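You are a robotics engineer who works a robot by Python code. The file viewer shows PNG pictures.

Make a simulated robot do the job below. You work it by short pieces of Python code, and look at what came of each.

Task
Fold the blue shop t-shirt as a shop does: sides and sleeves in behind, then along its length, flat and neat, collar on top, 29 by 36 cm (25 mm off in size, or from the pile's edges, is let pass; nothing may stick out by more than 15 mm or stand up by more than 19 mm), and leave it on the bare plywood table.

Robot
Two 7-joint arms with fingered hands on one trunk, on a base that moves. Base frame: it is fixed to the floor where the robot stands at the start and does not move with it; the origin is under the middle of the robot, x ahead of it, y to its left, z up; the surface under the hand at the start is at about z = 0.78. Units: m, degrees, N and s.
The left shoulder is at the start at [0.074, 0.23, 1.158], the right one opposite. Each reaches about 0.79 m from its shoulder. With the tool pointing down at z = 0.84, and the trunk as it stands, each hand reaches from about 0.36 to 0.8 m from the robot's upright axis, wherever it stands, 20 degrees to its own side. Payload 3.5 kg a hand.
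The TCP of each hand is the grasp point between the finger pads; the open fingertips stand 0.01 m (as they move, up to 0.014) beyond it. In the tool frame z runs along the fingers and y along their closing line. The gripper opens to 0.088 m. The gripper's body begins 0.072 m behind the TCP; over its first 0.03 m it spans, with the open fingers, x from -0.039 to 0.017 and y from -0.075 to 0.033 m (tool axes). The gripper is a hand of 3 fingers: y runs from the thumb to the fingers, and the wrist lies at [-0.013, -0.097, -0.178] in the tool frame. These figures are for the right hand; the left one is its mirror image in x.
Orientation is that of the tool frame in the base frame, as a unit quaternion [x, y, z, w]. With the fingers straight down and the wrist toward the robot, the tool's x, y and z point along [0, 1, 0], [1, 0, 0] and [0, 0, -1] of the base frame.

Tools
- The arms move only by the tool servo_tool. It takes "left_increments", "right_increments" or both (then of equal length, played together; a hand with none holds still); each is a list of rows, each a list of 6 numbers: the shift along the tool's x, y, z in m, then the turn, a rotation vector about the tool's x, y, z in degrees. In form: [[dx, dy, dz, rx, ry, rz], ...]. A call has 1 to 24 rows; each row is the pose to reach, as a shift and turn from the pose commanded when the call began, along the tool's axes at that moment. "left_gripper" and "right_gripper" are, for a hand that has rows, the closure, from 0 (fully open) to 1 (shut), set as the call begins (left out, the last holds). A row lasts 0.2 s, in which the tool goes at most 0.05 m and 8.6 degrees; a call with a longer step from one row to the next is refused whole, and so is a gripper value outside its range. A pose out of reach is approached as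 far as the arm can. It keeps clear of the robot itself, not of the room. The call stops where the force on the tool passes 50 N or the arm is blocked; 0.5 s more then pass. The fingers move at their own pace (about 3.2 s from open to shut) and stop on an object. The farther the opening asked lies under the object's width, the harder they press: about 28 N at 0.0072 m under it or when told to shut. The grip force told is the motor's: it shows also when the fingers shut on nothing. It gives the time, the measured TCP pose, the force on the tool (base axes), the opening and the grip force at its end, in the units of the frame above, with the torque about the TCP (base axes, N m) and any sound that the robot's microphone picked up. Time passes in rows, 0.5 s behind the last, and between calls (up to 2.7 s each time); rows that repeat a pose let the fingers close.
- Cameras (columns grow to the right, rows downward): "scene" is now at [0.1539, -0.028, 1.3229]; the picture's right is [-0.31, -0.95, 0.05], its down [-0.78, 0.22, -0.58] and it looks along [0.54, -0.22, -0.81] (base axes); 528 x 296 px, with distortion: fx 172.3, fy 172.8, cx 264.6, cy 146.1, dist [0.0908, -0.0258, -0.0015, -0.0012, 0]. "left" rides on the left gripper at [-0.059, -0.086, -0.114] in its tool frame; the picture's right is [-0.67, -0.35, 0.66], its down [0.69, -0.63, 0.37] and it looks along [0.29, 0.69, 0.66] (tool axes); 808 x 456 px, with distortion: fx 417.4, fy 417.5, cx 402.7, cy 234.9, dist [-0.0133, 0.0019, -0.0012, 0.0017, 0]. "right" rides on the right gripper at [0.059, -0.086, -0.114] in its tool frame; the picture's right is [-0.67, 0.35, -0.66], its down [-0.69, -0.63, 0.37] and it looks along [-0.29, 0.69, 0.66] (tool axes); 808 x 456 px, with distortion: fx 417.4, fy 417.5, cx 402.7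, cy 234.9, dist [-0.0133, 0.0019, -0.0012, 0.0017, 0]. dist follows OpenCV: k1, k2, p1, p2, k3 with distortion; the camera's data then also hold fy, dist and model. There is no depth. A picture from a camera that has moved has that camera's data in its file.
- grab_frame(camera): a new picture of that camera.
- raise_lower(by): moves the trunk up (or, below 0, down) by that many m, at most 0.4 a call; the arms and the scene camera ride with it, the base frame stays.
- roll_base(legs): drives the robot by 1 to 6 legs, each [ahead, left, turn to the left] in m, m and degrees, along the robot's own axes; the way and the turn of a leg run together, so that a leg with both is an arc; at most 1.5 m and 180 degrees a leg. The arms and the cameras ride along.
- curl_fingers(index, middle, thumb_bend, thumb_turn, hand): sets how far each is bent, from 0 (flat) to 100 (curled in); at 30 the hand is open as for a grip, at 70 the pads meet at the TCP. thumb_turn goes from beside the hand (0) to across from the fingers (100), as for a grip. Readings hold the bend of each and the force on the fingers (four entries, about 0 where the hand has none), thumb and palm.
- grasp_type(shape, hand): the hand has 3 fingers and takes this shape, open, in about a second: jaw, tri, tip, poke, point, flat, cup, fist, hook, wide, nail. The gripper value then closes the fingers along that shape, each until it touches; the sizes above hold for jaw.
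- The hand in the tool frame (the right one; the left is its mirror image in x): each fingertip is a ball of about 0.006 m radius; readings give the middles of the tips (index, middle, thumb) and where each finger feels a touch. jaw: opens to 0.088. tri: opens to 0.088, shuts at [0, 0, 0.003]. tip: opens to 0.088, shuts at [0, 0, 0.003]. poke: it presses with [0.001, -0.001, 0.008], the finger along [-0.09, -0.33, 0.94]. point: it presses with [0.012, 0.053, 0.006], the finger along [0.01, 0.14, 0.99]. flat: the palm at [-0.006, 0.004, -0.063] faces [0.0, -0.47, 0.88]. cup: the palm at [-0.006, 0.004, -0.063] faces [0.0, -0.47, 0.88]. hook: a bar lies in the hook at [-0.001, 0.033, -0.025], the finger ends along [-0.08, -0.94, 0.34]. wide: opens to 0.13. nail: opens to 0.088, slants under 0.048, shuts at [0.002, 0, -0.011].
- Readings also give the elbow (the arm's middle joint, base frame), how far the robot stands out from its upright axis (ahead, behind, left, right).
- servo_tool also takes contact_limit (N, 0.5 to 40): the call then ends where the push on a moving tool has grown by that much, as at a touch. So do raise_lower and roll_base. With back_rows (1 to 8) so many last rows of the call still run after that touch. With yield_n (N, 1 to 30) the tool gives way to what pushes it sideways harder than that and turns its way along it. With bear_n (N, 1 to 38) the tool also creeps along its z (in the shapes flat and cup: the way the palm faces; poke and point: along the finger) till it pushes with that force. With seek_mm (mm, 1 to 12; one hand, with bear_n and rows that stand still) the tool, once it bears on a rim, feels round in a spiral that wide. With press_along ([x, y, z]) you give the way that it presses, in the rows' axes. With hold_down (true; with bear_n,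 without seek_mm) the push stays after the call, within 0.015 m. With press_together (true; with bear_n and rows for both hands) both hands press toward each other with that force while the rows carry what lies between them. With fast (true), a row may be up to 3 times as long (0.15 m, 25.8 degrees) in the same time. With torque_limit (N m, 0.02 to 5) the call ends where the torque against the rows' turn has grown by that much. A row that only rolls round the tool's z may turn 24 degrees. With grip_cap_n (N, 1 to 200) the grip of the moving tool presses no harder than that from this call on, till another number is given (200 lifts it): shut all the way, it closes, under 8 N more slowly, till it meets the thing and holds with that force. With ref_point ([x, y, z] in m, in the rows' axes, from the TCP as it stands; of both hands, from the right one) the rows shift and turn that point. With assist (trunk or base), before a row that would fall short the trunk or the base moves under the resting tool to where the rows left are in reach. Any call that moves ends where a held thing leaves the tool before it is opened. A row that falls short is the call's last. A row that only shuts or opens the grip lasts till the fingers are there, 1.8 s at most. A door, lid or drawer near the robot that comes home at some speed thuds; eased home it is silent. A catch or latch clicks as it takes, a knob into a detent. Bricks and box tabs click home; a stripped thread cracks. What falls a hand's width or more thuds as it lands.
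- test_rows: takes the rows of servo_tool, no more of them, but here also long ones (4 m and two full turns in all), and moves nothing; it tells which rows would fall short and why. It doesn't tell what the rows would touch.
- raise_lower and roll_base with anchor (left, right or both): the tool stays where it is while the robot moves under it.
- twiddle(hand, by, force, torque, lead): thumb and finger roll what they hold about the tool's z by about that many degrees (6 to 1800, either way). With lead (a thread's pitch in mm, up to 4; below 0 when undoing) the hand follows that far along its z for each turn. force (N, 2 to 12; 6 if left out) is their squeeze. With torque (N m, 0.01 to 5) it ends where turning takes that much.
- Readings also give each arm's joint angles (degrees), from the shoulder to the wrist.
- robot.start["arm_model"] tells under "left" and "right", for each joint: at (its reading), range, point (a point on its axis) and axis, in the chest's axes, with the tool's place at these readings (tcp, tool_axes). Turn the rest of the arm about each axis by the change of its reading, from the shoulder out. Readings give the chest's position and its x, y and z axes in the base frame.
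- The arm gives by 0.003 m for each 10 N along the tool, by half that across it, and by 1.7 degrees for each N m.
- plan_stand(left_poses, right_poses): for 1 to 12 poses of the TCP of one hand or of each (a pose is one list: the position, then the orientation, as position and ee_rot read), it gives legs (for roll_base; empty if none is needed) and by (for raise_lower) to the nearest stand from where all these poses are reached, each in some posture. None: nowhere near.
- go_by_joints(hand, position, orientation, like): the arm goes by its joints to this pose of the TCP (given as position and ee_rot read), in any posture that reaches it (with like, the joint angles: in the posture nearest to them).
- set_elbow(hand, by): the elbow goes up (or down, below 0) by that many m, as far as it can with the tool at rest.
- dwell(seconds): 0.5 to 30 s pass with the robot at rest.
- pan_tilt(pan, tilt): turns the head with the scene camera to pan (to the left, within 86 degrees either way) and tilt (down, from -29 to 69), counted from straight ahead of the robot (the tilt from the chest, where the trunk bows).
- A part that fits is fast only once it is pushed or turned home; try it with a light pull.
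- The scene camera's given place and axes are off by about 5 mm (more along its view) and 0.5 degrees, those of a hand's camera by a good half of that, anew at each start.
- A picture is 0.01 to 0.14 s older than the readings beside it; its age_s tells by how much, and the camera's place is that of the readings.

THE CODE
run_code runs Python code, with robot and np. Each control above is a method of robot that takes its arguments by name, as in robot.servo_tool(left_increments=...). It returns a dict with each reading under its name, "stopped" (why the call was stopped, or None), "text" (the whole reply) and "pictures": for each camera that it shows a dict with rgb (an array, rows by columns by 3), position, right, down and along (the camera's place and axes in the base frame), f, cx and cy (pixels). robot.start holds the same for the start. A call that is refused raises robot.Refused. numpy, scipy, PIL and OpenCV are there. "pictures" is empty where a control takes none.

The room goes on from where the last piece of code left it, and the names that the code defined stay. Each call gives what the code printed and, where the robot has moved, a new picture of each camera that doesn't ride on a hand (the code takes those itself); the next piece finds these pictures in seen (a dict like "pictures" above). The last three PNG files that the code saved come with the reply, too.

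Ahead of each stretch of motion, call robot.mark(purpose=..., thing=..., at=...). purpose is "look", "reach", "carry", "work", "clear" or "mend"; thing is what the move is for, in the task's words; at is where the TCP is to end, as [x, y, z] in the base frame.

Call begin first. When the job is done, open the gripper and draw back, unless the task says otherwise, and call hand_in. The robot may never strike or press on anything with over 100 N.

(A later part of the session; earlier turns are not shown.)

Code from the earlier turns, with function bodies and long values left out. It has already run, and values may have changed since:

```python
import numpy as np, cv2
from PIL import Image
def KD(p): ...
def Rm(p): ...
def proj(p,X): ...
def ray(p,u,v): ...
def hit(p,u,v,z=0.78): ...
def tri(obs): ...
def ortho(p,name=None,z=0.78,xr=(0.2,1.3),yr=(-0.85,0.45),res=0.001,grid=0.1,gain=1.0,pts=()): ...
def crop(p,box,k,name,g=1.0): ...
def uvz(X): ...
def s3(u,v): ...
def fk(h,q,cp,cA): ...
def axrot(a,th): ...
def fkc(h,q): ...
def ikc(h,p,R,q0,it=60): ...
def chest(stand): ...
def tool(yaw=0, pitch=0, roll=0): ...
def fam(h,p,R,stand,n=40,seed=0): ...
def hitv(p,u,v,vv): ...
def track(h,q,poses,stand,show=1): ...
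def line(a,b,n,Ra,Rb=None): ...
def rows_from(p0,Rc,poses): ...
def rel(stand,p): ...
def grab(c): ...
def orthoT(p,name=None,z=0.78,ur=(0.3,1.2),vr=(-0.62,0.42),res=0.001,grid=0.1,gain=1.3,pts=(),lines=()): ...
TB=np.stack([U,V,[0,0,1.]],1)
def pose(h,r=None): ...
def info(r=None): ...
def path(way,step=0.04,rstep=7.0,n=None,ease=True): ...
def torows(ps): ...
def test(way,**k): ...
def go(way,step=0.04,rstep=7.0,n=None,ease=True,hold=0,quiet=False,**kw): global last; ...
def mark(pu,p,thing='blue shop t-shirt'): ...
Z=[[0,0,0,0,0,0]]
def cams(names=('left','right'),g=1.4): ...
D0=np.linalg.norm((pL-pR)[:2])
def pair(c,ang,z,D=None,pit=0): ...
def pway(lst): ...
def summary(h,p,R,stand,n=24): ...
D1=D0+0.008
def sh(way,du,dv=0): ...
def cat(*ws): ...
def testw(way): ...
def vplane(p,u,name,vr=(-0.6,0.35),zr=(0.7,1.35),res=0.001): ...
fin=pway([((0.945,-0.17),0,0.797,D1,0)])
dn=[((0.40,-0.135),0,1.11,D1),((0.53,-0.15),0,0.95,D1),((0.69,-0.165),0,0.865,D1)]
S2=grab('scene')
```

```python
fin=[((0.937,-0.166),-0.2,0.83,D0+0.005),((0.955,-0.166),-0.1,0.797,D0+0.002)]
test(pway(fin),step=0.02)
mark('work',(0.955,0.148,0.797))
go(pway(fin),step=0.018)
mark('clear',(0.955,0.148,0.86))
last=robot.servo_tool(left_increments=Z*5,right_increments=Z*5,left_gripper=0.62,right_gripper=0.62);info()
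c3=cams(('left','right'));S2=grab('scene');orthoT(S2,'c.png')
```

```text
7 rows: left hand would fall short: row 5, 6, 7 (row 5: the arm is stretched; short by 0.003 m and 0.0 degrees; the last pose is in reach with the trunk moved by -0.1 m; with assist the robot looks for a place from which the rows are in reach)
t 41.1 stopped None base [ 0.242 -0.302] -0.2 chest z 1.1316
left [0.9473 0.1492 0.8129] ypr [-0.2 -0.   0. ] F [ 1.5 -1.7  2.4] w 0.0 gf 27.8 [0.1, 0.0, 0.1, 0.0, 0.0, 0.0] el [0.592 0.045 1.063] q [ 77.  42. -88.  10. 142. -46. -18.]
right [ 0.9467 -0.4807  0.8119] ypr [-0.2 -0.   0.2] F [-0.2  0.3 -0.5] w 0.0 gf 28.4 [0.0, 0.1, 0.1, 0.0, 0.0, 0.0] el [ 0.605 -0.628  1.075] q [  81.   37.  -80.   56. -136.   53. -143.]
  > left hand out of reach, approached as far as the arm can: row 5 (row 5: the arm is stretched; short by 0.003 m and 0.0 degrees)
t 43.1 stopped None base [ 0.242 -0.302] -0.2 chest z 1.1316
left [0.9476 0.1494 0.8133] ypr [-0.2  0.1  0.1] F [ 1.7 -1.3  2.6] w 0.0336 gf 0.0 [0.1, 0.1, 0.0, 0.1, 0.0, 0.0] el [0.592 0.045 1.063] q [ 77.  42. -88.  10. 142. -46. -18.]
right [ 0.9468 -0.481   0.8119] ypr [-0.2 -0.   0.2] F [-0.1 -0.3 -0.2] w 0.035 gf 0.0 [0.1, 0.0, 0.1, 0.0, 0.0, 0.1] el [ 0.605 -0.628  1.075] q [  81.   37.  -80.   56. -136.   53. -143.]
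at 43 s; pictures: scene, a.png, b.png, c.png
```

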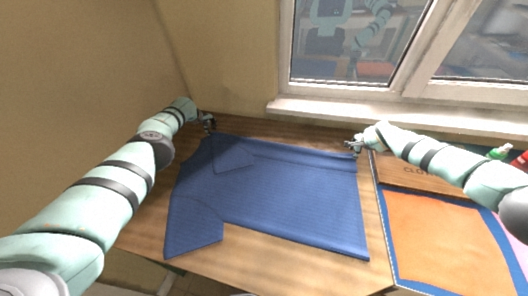

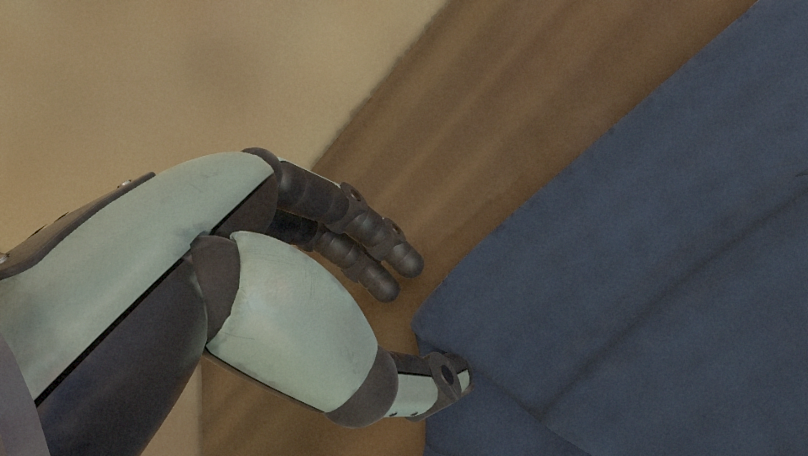

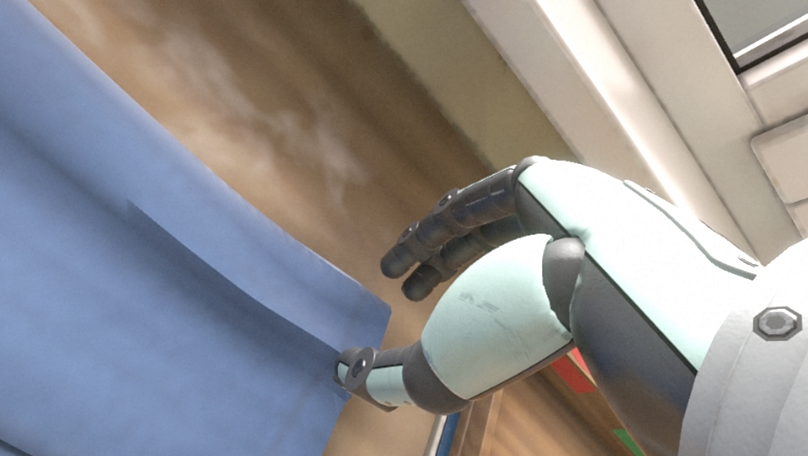

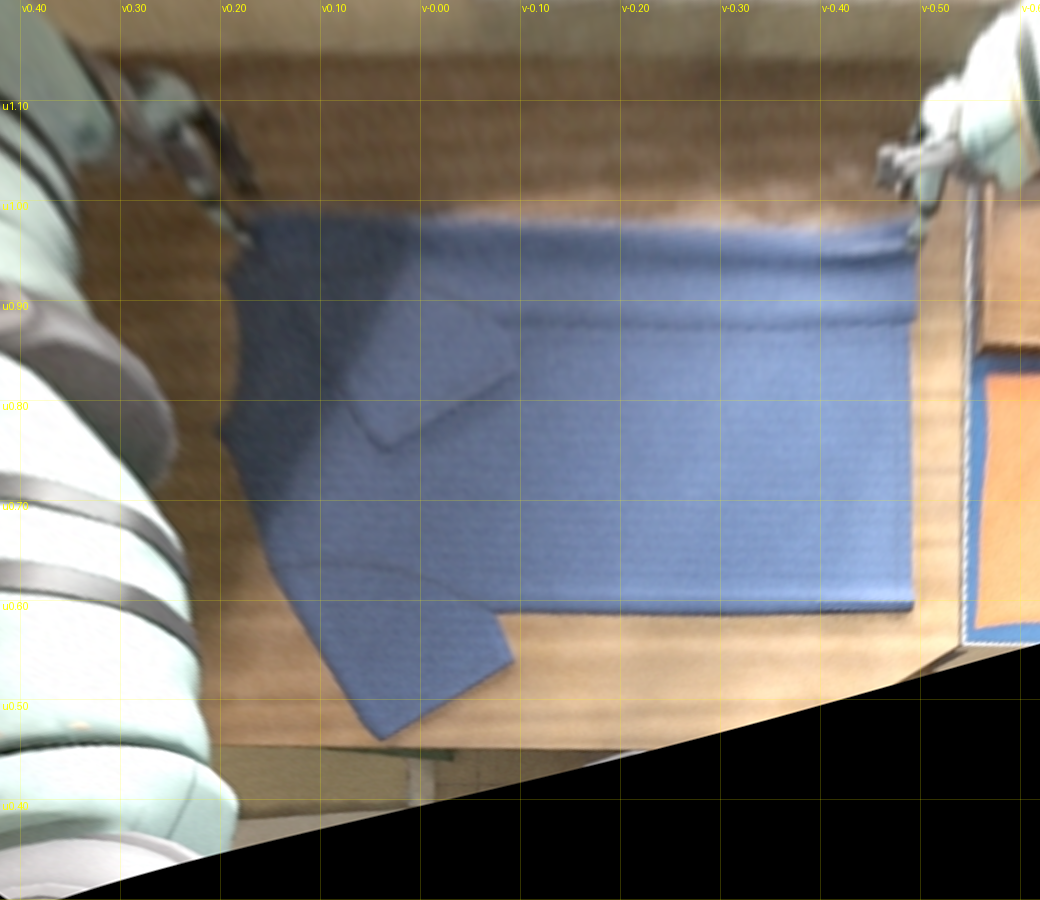

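```python
orthoT(c3['left'],'a.png',z=0.784,ur=(0.85,1.1),vr=(-0.15,0.3),res=0.0005,grid=0.05,gain=1.8)
orthoT(c3['right'],'b.png',z=0.784,ur=(0.85,1.1),vr=(-0.58,-0.13),res=0.0005,grid=0.05,gain=1.0)
crop(S2,(150,120,400,280),6,'c.png',1.3)
for du,dv,yr in ((-0.15,0,0),(-0.15,0.03,0),(-0.15,0,15),(-0.15,0,-15),(-0.17,0,0),(-0.12,0,15),(-0.12,0,-15)):
    s2={'left':[((0.92,0.14,0.88),tool()),((0.65-du-0.0,0.08-dv,0.9),tool())],'right':[((0.92,-0.48,0.88),tool()),((0.7-du,-0.48-dv,0.9),tool())]}
    s3_={'left':[((0.495,0.025,0.86),tool()),((0.495,0.025,0.79),tool()),((0.68,0.025,0.97),tool(0,10)),((0.87,0.025,0.80),tool(0,20))],
        'right':[((0.615,-0.47,0.86),tool(yr)),((0.615,-0.47,0.79),tool(yr)),((0.68,-0.47,0.86),tool(yr)),((0.75,-0.47,0.80),tool(yr))]}
    print(du,dv,yr,end=' ');testw(cat(s2,sh(s3_,du,dv)))
```

```text
-0.15 0 0 every row is in reach
-0.15 0.03 0 every row is in reach
-0.15 0 15 every row is in reach
-0.15 0 -15 every row is in reach
-0.17 0 0 left hand would fall short: row 6 (row 6: joint 3 at its end (1 is at the shoulder); short by 0.019 m and 1.0 degrees; the last pose is in reach with the trunk moved by -0.1 m; with assist the robot looks for a place from which the rows are in reach)
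-0.12 0 15 right hand would fall short: row 4 (row 4: joint 5 at its end (1 is at the shoulder); short by 0.009 m and 0.0 degrees; another posture of the arm reaches the last pose; with assist the robot looks for a place from which the rows are in reach)
-0.12 0 -15 every row is in reach
at 43 s; pictures: scene, a.png, b.png, c.png
```

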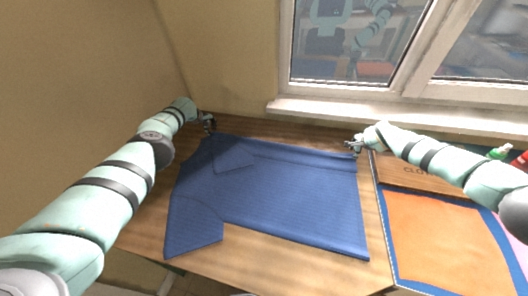

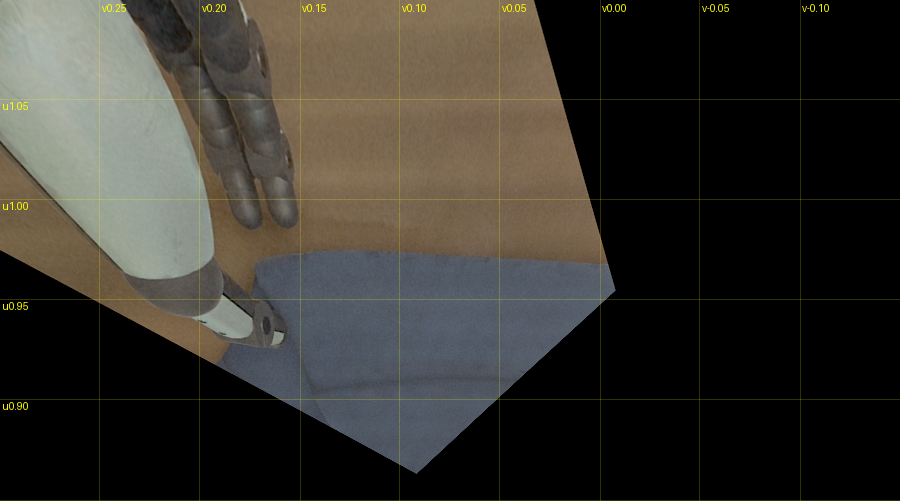

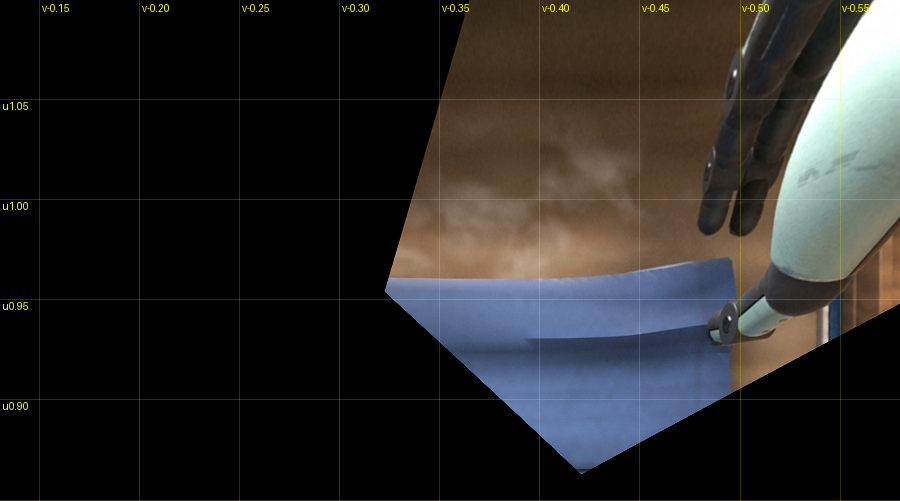

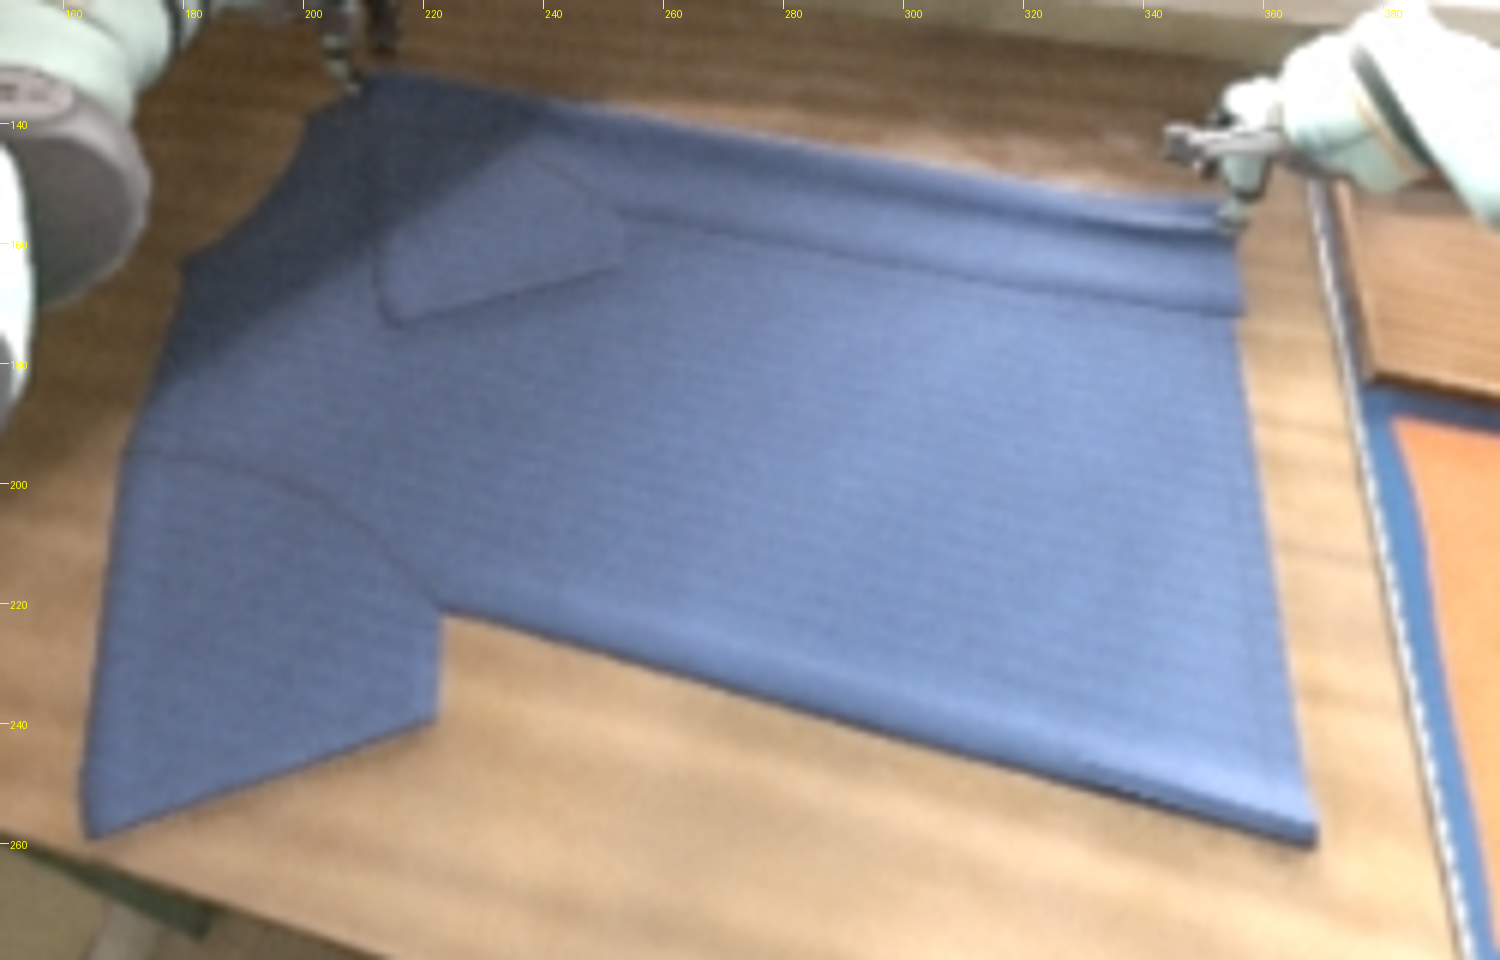

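```python
def dofs(way,**k):
    ps=path(way,**{a:b for a,b in k.items() if a in('step','rstep','n','ease')});n=len(next(iter(ps.values())))
    if n>24:
        idx=np.linspace(0,n-1,24).round().astype(int);ps={h:[v[i] for i in idx] for h,v in ps.items()}
    t=robot.test_rows(**torows(ps))['text']
    if 'every row is in reach' not in t: raise RuntimeError(t)
    return go(way,**k)
mark('clear',(0.86,0.12,0.90))
dofs({'left':[((0.94,0.147,0.86),tool()),((0.86,0.12,0.90),tool())],'right':[((0.942,-0.48,0.86),tool()),((0.88,-0.475,0.90),tool())]},step=0.035)
L4=grab('left');R4=grab('right');S4=grab('scene')
orthoT(R4,'a.png',z=0.784,ur=(0.75,1.1),vr=(-0.58,-0.13),res=0.0005,grid=0.05,gain=1.0)
orthoT(L4,'b.png',z=0.784,ur=(0.75,1.1),vr=(-0.15,0.3),res=0.0005,grid=0.05,gain=1.8)
mark('reach',(0.71,0.12,0.90))
last=robot.roll_base(legs=[[-0.15,0.0,0]]);info()
L5=grab('left');R5=grab('right');S5=grab('scene');orthoT(S5,'c.png')
```

```text
t 45.0 stopped None base [ 0.242 -0.302] -0.2 chest z 1.1307
left [0.8571 0.1191 0.9006] ypr [ 0. -0.  0.] F [0.8 0.6 1.9] w 0.0336 gf 0.0 [0.1, 0.1, 0.0, 0.0, 0.0, 0.1] el [0.504 0.161 1.216] q [ 104.   78. -120.   82.  103.  -28.   35.]
right [ 0.8793 -0.4753  0.9001] ypr [ 0.3  0.1 -0.4] F [ 0.5 -1.5  1.3] w 0.0348 gf 0.0 [0.0, 0.1, 0.0, 0.1, 0.0, 0.0] el [ 0.585 -0.692  1.141] q [  88.   54.  -82.   88. -142.   68. -133.]
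t 46.9 stopped None base [ 0.092 -0.303] -0.4 chest z 1.1307
left [0.7116 0.1162 0.9011] ypr [-0.4 -0.2 -0. ] F [ 0.5 -1.9  1.7] w 0.0336 gf 0.1 [0.0, 0.0, 0.0, 0.1, 0.1, 0.1] el [0.359 0.16  1.216] q [ 103.   78. -120.   82.  104.  -28.   34.]
right [ 0.7295 -0.4781  0.9004] ypr [-0.1  0.1 -0.4] F [-0.4 -0.7  1. ] w 0.0348 gf 0.0 [0.0, 0.0, 0.0, 0.0, 0.0, 0.1] el [ 0.433 -0.692  1.141] q [  88.   54.  -82.   88. -142.   68. -133.]
at 47 s; pictures: scene, a.png, b.png, c.png
```

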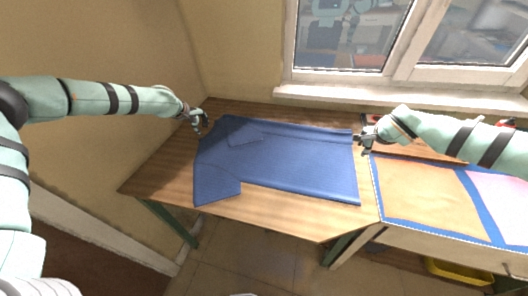

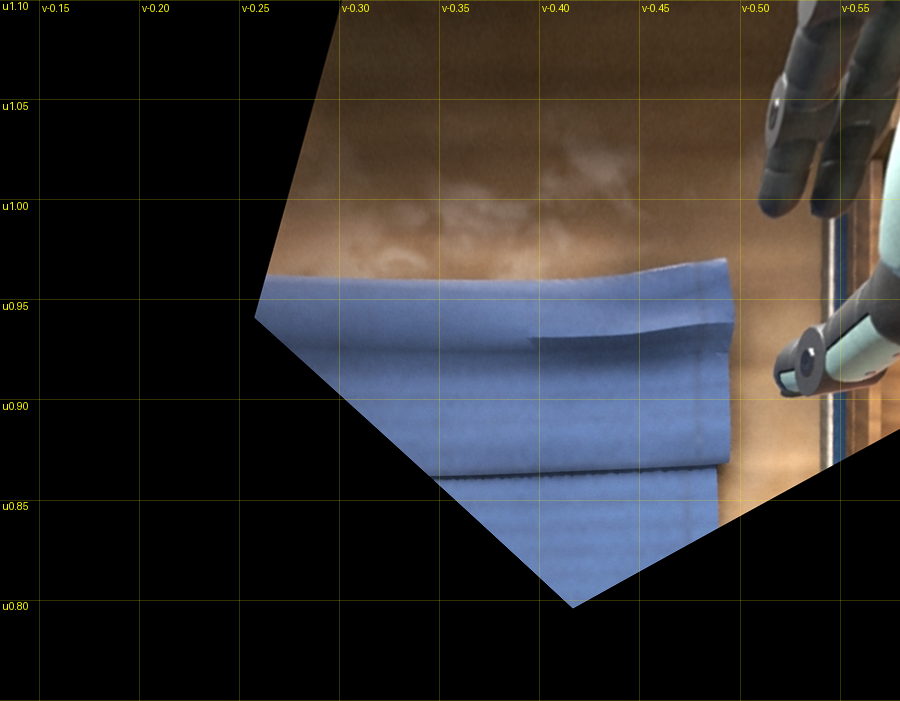

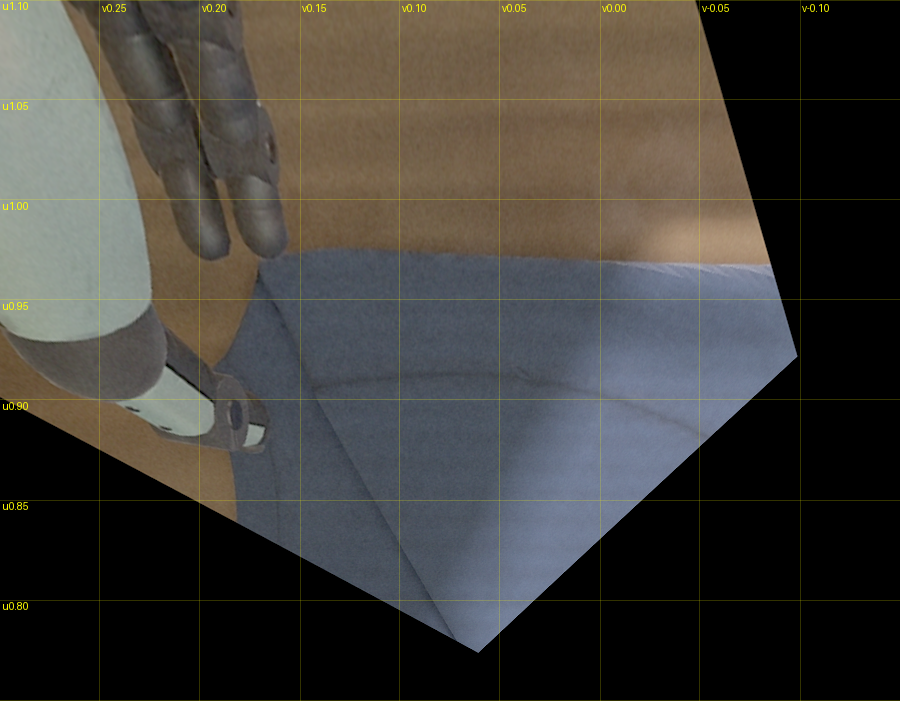

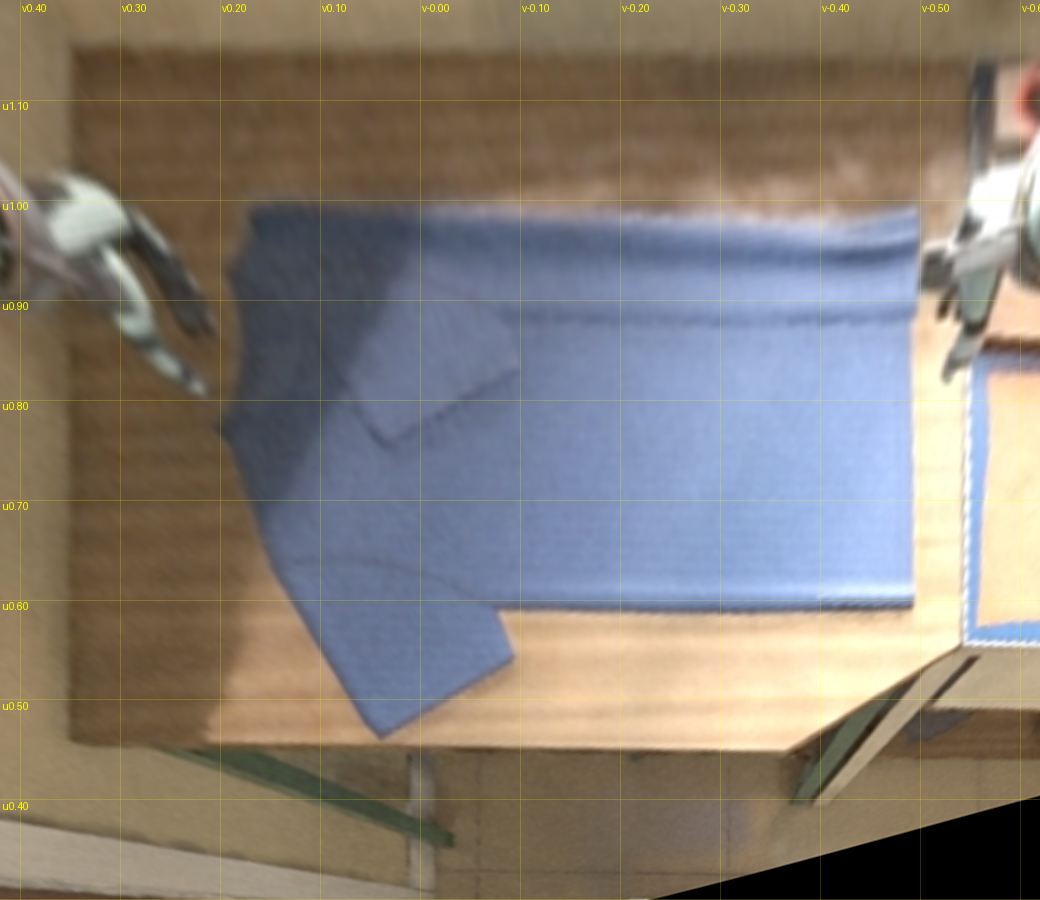

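```python
crop(c3['right'],(200,230,440,456),4,'a.png',1.0)
uv=proj(R4,TB@np.array([0.93,-0.49,0.785]))[0];print(uv)
b=(int(uv[0])-110,int(uv[1])-90,int(uv[0])+90,int(uv[1])+110);crop(R4,b,5,'b.png')
Image.fromarray(R5['rgb']).resize((1616,912),Image.BICUBIC).save('c.png')
```

```text
[319.0514644  311.62330232]
at 47 s; pictures: a.png, b.png, c.png
```

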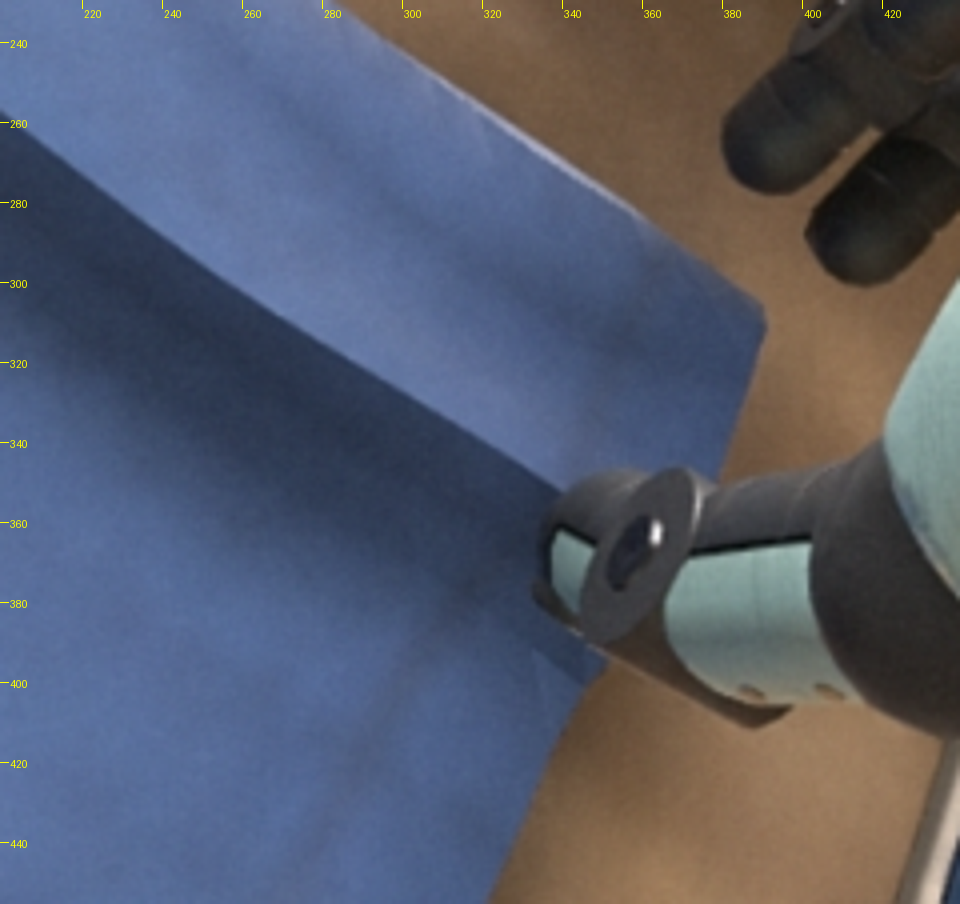

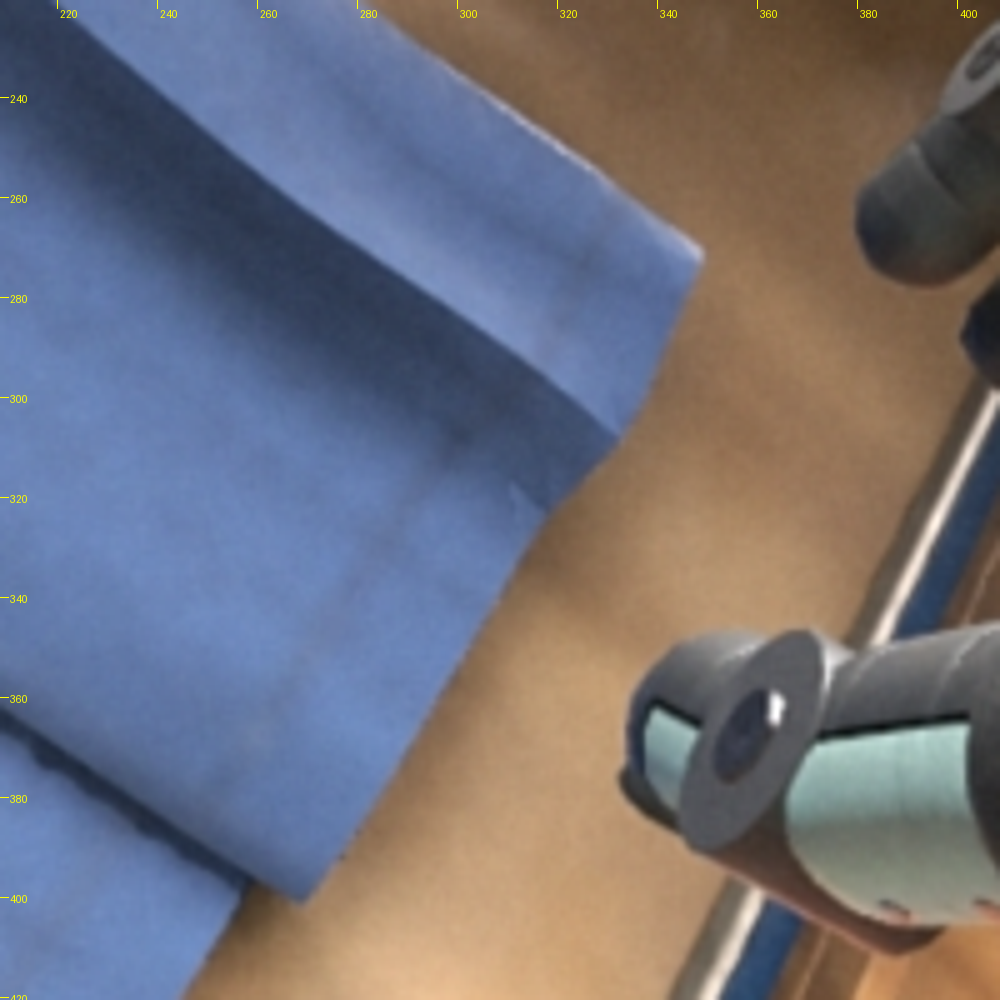

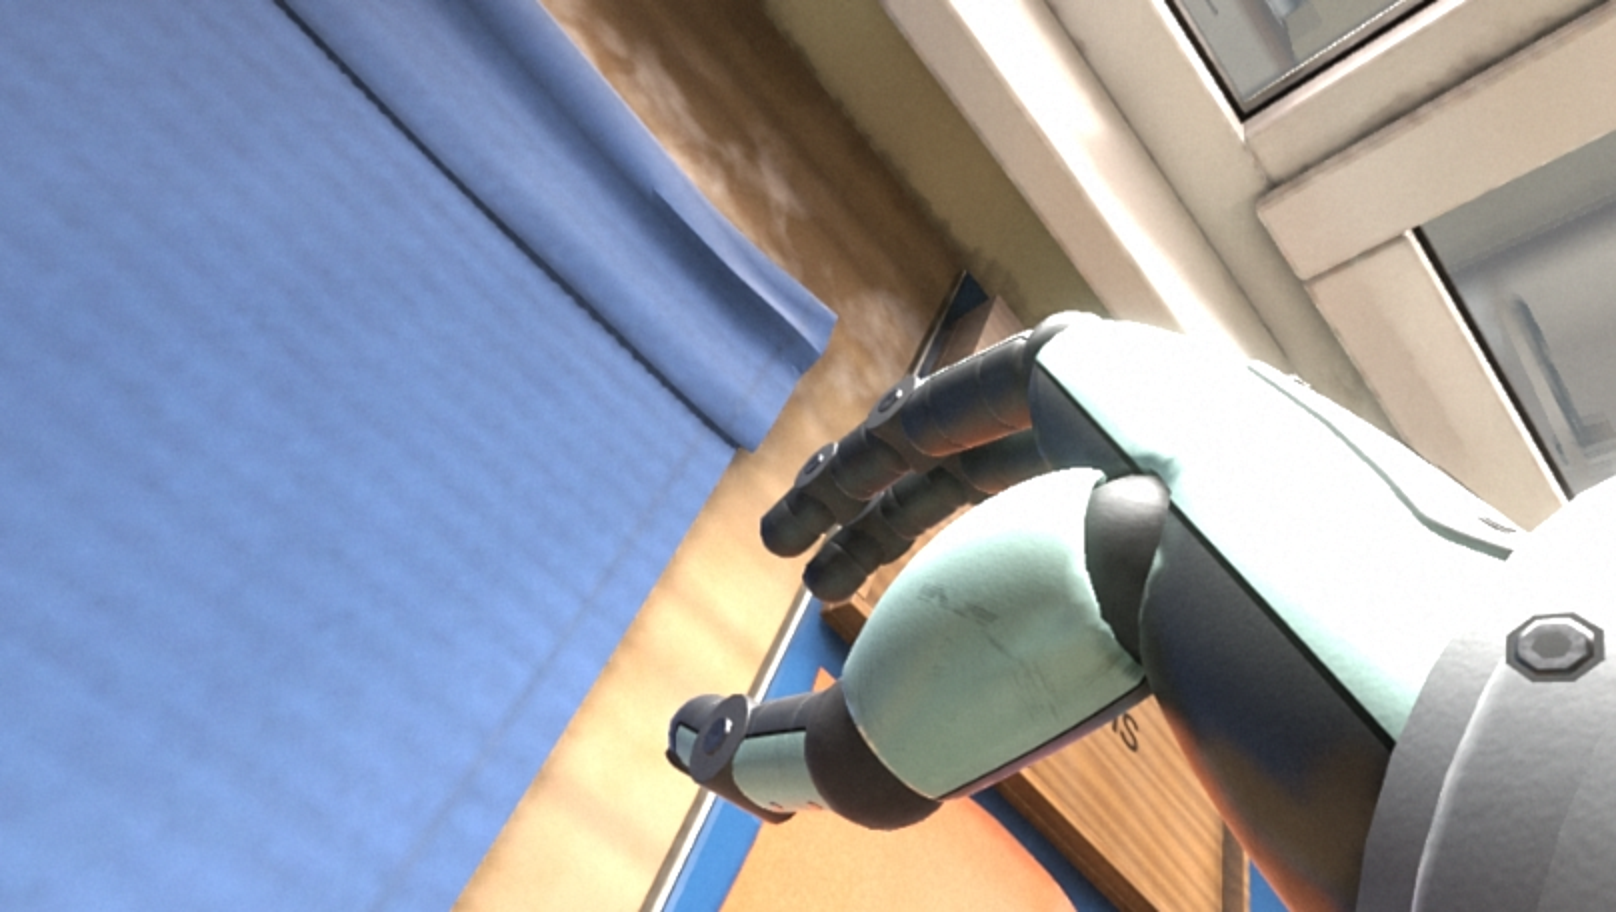

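```python
for n,a,b in (('corner',(349,271),(418.5,158.5)),('ridge',(332.5,308),(411,176.5)),('valley',(318.5,323),(401.5,187.5)),('flapcorner',(269,401.5),(376.5,226.5)),('body',(258,397.5),(368.5,224.5))):
    X,e=tri([(R4,*a),(R5,*b)]);print(n,uvz(X),np.round(e,4))
X,e=tri([(R4,349,271),(c3['right'],391,307)]);print(uvz(X),e)
orthoT(R5,'a.png',z=0.784,ur=(0.6,1.05),vr=(-0.58,-0.13),res=0.0005,grid=0.05,gain=1.0)
orthoT(L5,'b.png',z=0.784,ur=(0.6,1.05),vr=(-0.15,0.3),res=0.0005,grid=0.05,gain=1.8)
```

```text
corner [ 0.963 -0.49   0.794] [0.0009 0.0009]
ridge [ 0.93  -0.492  0.799] [0.0005 0.0005]
valley [ 0.921 -0.493  0.79 ] [0.0007 0.0007]
flapcorner [ 0.867 -0.493  0.788] [0.0006 0.0006]
body [ 0.867 -0.488  0.784] [0.0006 0.0006]
[ 0.963 -0.489  0.795] [0.00027619188157409005, 0.00027619188157402603]
at 47 s; pictures: a.png, b.png
```

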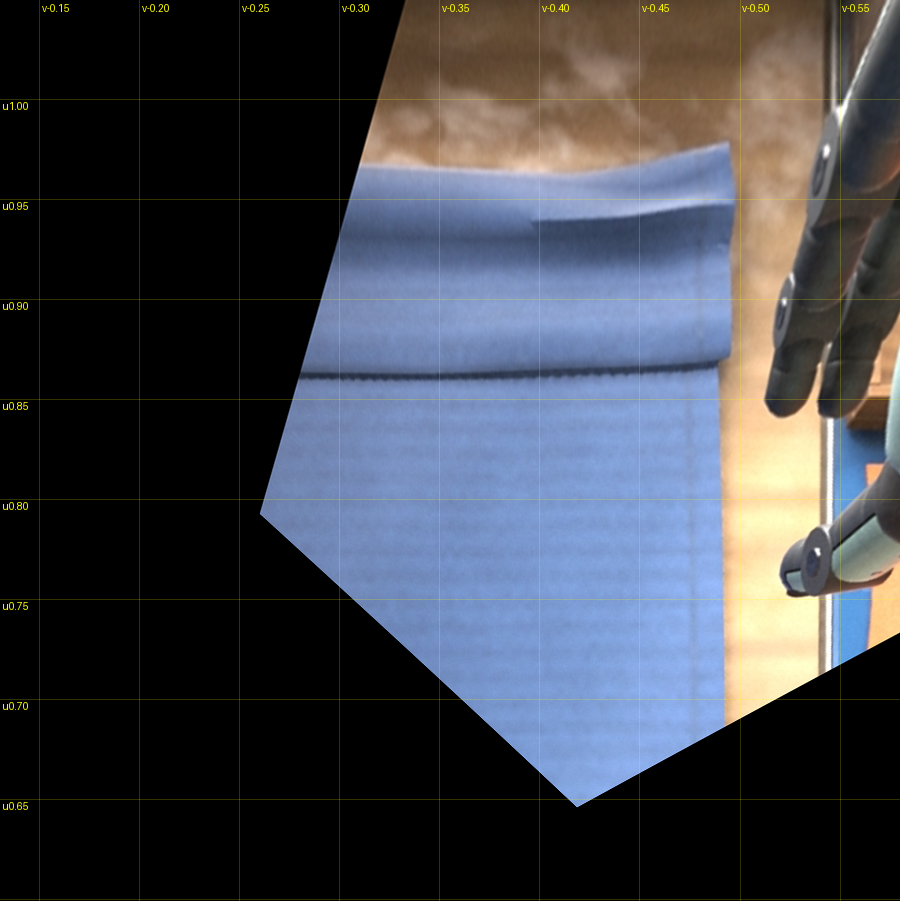

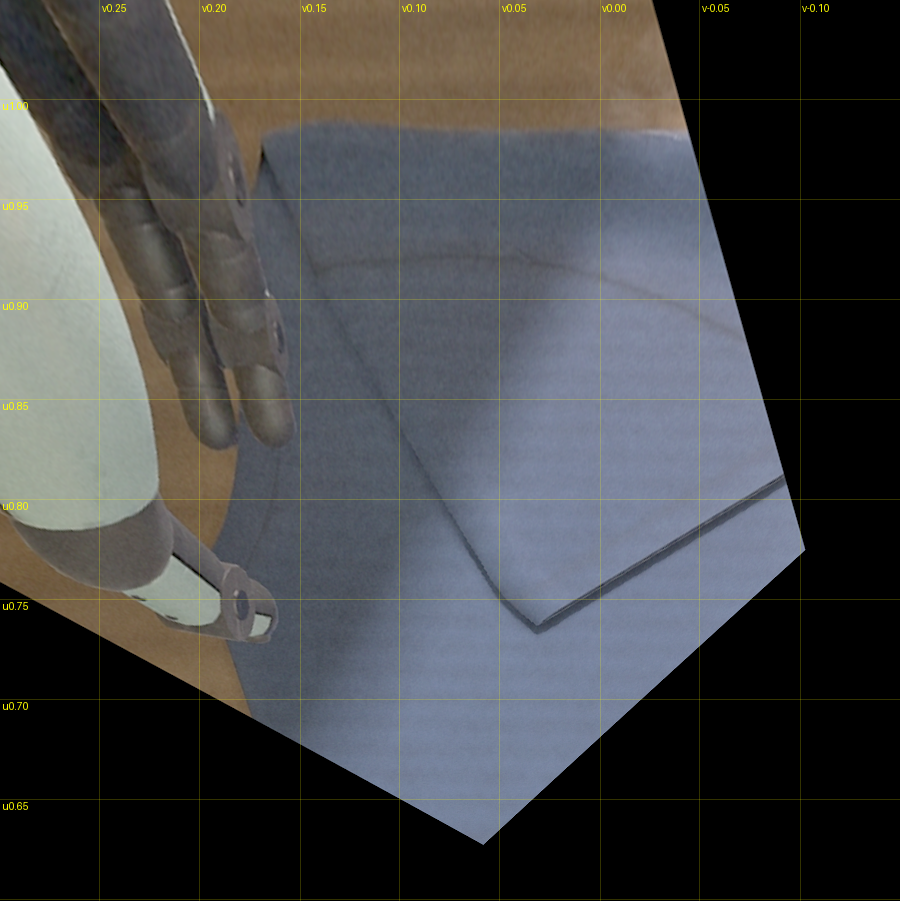

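```python
mark('reach',(0.483,0.035,0.84))
dofs({'left':[((0.56,0.06,0.885),tool()),((0.483,0.035,0.84),tool())],'right':[((0.64,-0.474,0.885),tool()),((0.598,-0.472,0.84),tool())]},step=0.035,left_gripper=0.64,right_gripper=0.64)
L6=grab('left');R6=grab('right')
orthoT(L6,'a.png',z=0.784,ur=(0.42,0.72),vr=(-0.17,0.18),res=0.0004,grid=0.02,gain=1.3)
orthoT(R6,'b.png',z=0.784,ur=(0.52,0.82),vr=(-0.58,-0.23),res=0.0004,grid=0.02,gain=1.0)
```

```text
t 50.1 stopped None base [ 0.092 -0.303] -0.4 chest z 1.1307
left [0.4838 0.0352 0.8385] ypr [0.2 0.3 0.2] F [ 0.7 -2.4  2.4] w 0.0326 gf 0.2 [0.0, 0.0, 0.0, 0.0, 0.0, 0.0] el [0.247 0.217 1.205] q [  90.  101. -119.  138.   31.  -49.  108.]
right [ 0.5983 -0.4723  0.8402] ypr [-0.1  0.2  0.1] F [ 0.3 -0.3  1.6] w 0.0328 gf 0.0 [0.0, 0.0, 0.0, 0.0, 0.1, 0.0] el [ 0.401 -0.736  1.121] q [  80.   62.  -88.  118. -164.   77. -111.]
at 50 s; pictures: scene, a.png, b.png
```

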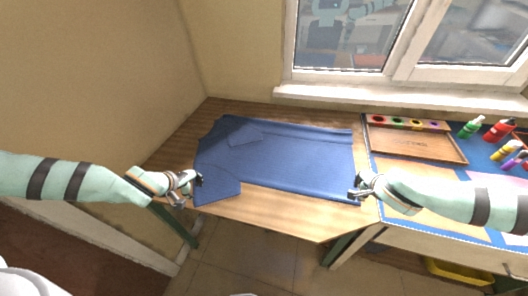

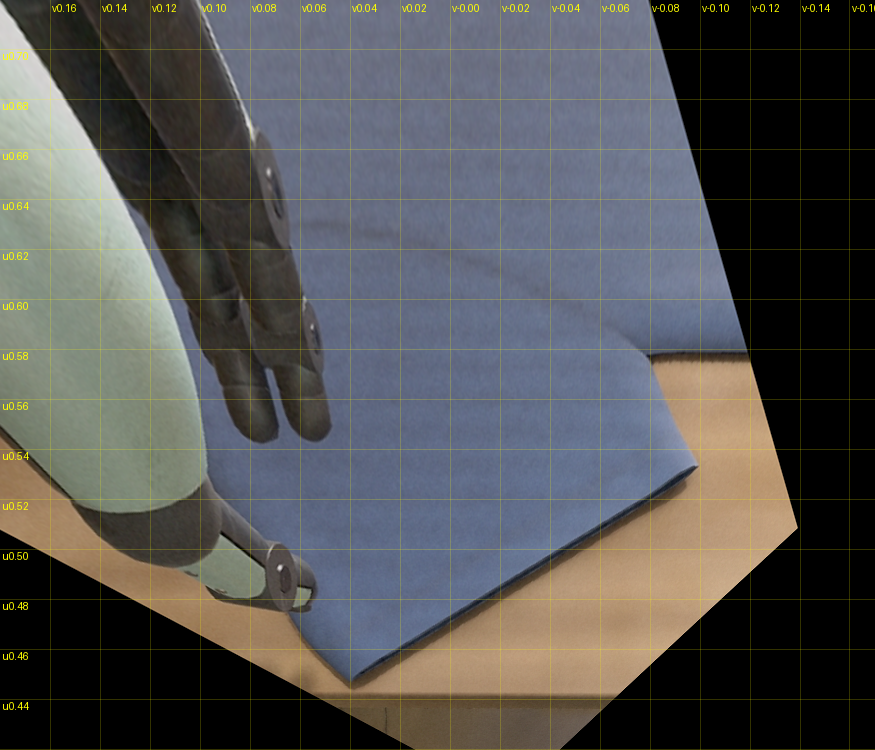

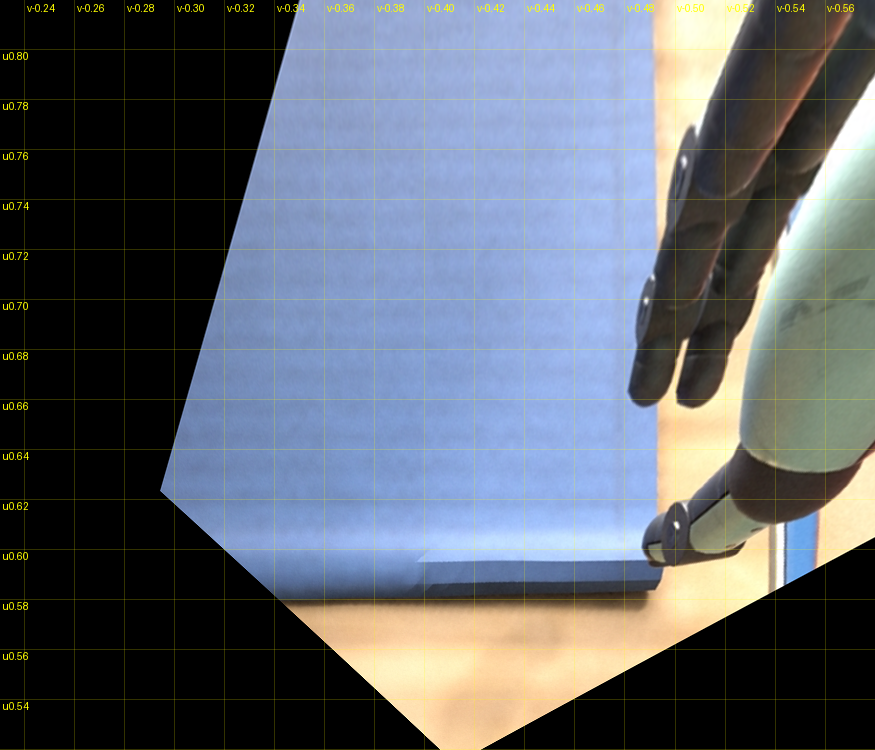

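```python
GL2=np.array([0.4815,0.037]);GR2=np.array([0.600,-0.473])
testw({'left':[((*GL2,0.788),tool())],'right':[((*GR2,0.788),tool(-4))]})
mark('reach',(*GL2,0.791))
dofs({'left':[((*GL2,0.797),tool())],'right':[((*GR2,0.797),tool(-4))]},step=0.02)
last=robot.servo_tool(left_increments=Z*8,right_increments=Z*8,bear_n=7);info()
c7=cams()
```

```text
every row is in reach
t 52.0 stopped None base [ 0.092 -0.303] -0.4 chest z 1.1303
left [0.4811 0.0369 0.7971] ypr [-0.3 -0.3 -0.1] F [ 0.7 -1.5  0.9] w 0.0326 gf 0.0 [0.1, 0.1, 0.0, 0.0, 0.0, 0.0] el [0.272 0.215 1.186] q [  82.   95. -119.  133.   21.  -48.  116.]
right [ 0.6    -0.4724  0.7967] ypr [-3.8 -0.3 -0.1] F [0.3 0.6 1. ] w 0.0328 gf 0.1 [0.0, 0.0, 0.1, 0.1, 0.0, 0.0] el [ 0.434 -0.69   1.162] q [  96.   54. -114.  113. -164.   66.  -86.]
t 54.1 stopped None base [ 0.092 -0.303] -0.4 chest z 1.1305
left [0.4812 0.0369 0.7913] ypr [-0.3 -0.2 -0. ] F [ 1.3 -2.   8.2] w 0.0312 gf 0.1 [0.1, 0.0, 0.1, 0.0, 0.0, 0.0] el [0.276 0.214 1.182] q [  81.   94. -119.  132.   19.  -48.  118.]
right [ 0.5996 -0.4722  0.7917] ypr [-3.6  0.1 -0.1] F [0.7 0.4 7.6] w 0.0312 gf 0.1 [0.1, 0.0, 0.1, 0.0, 0.1, 0.0] el [ 0.435 -0.688  1.157] q [  95.   54. -114.  113. -165.   66.  -85.]
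at 54 s; pictures: scene, a.png, b.png
```

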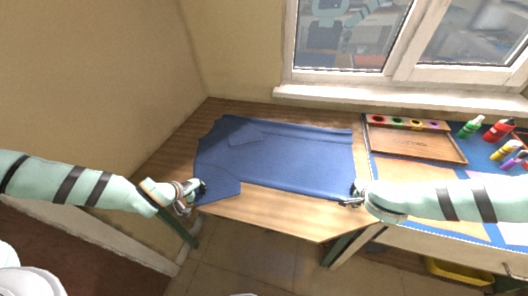

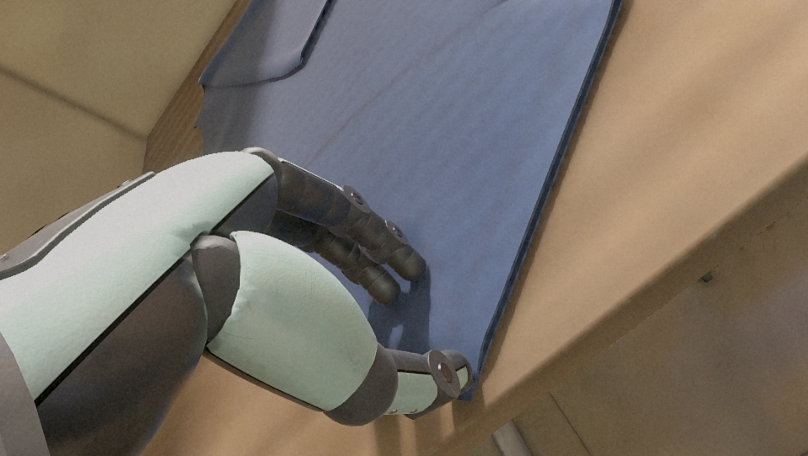

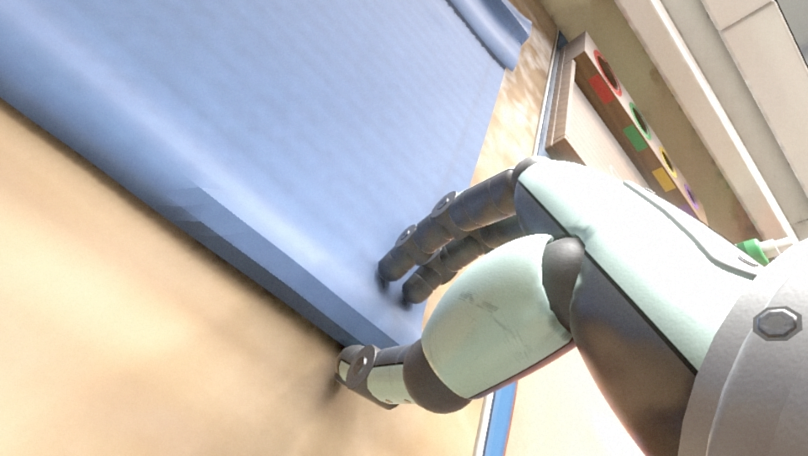

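```python
last=robot.servo_tool(left_increments=Z*7,right_increments=Z*7,bear_n=7,left_gripper=1,right_gripper=1);info()
c7=cams()
```

```text
t 57.2 stopped None base [ 0.092 -0.303] -0.4 chest z 1.1304
left [0.4803 0.036  0.7917] ypr [-0.3 -0.2 -0. ] F [ 0.7 -1.8  7.1] w 0.0 gf 28.2 [0.1, 0.1, 0.0, 0.0, 0.1, 0.1] el [0.275 0.214 1.182] q [  81.   94. -119.  132.   20.  -48.  118.]
right [ 0.5995 -0.4723  0.7922] ypr [-3.8 -0.1  0.1] F [ 0.7 -0.3  6.7] w 0.0 gf 27.8 [0.0, 0.0, 0.0, 0.0, 0.0, 0.0] el [ 0.436 -0.688  1.158] q [  95.   54. -114.  113. -165.   66.  -86.]
at 57 s; pictures: scene, a.png, b.png
```

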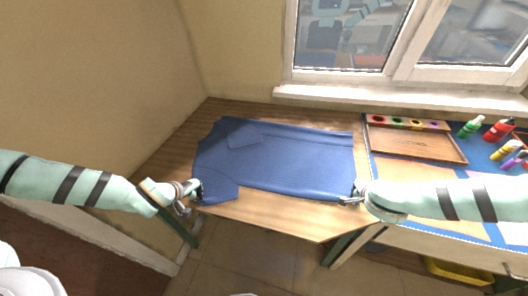

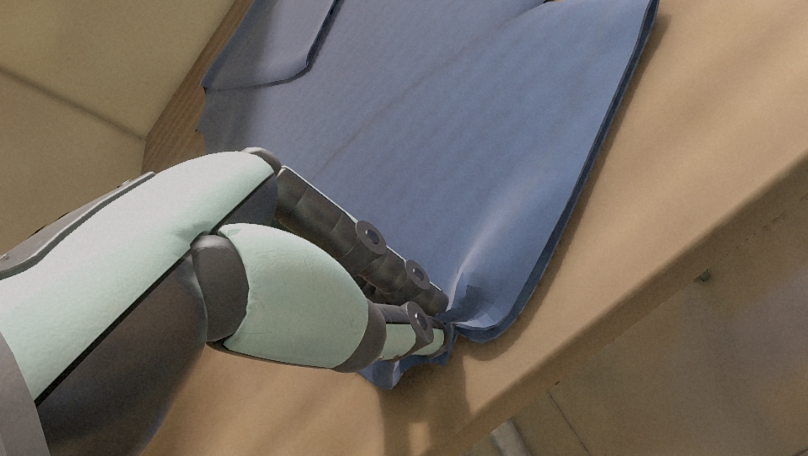

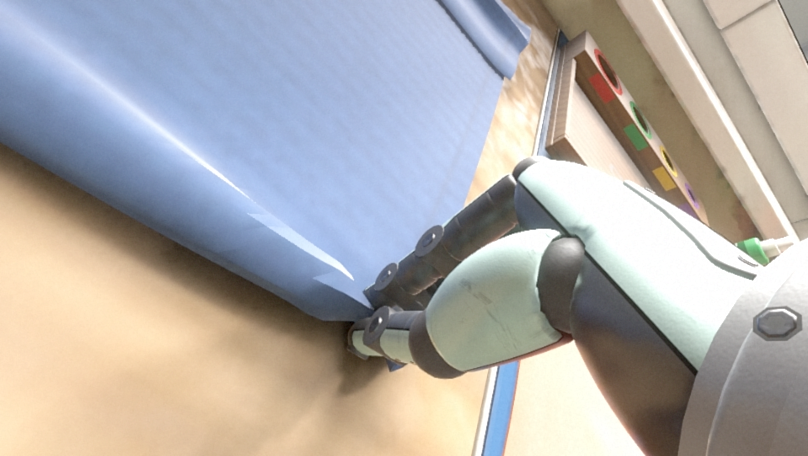

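```python
def avg(c,n=6):
    ps=[grab(c) for i in range(n)];p=dict(ps[-1]);p['rgb']=np.mean([q['rgb'] for q in ps],0).round().astype(np.uint8);return p
S7=avg('scene');orthoT(S7,'a.png')
def ob(p,**k): return cv2.GaussianBlur(orthoT(p,None,**k).astype(np.float32),(0,0),1.5)
A=ob(S5);B=ob(S7)
def shift(A,B,u,v,h=35,m=30):
    i=int((1.2-u)*1000);j=int((0.42-v)*1000)
    r=cv2.matchTemplate(B[i-h-m:i+h+m,j-h-m:j+h+m],A[i-h:i+h,j-h:j+h],cv2.TM_CCOEFF_NORMED);k=np.unravel_index(r.argmax(),r.shape)
    return -(k[0]-m),-(k[1]-m),round(float(r.max()),2)
for n,(u,v) in dict(farsh=(0.99,0.165),sleeve=(0.76,0.03),armpit=(0.86,-0.09),mid=(0.98,-0.25),farhem=(0.98,-0.48),collar=(0.77,0.2)).items(): print(n,shift(A,B,u,v))
print(last['time_s'])
```

```text
farsh (np.int64(-14), np.int64(-3), 0.97)
sleeve (np.int64(-16), np.int64(-3), 0.96)
armpit (np.int64(-13), np.int64(-4), 0.93)
mid (np.int64(-7), np.int64(8), 0.96)
farhem (np.int64(-16), np.int64(-1), 0.94)
collar (np.int64(-17), np.int64(-5), 0.94)
57.2
at 57 s; pictures: a.png
```

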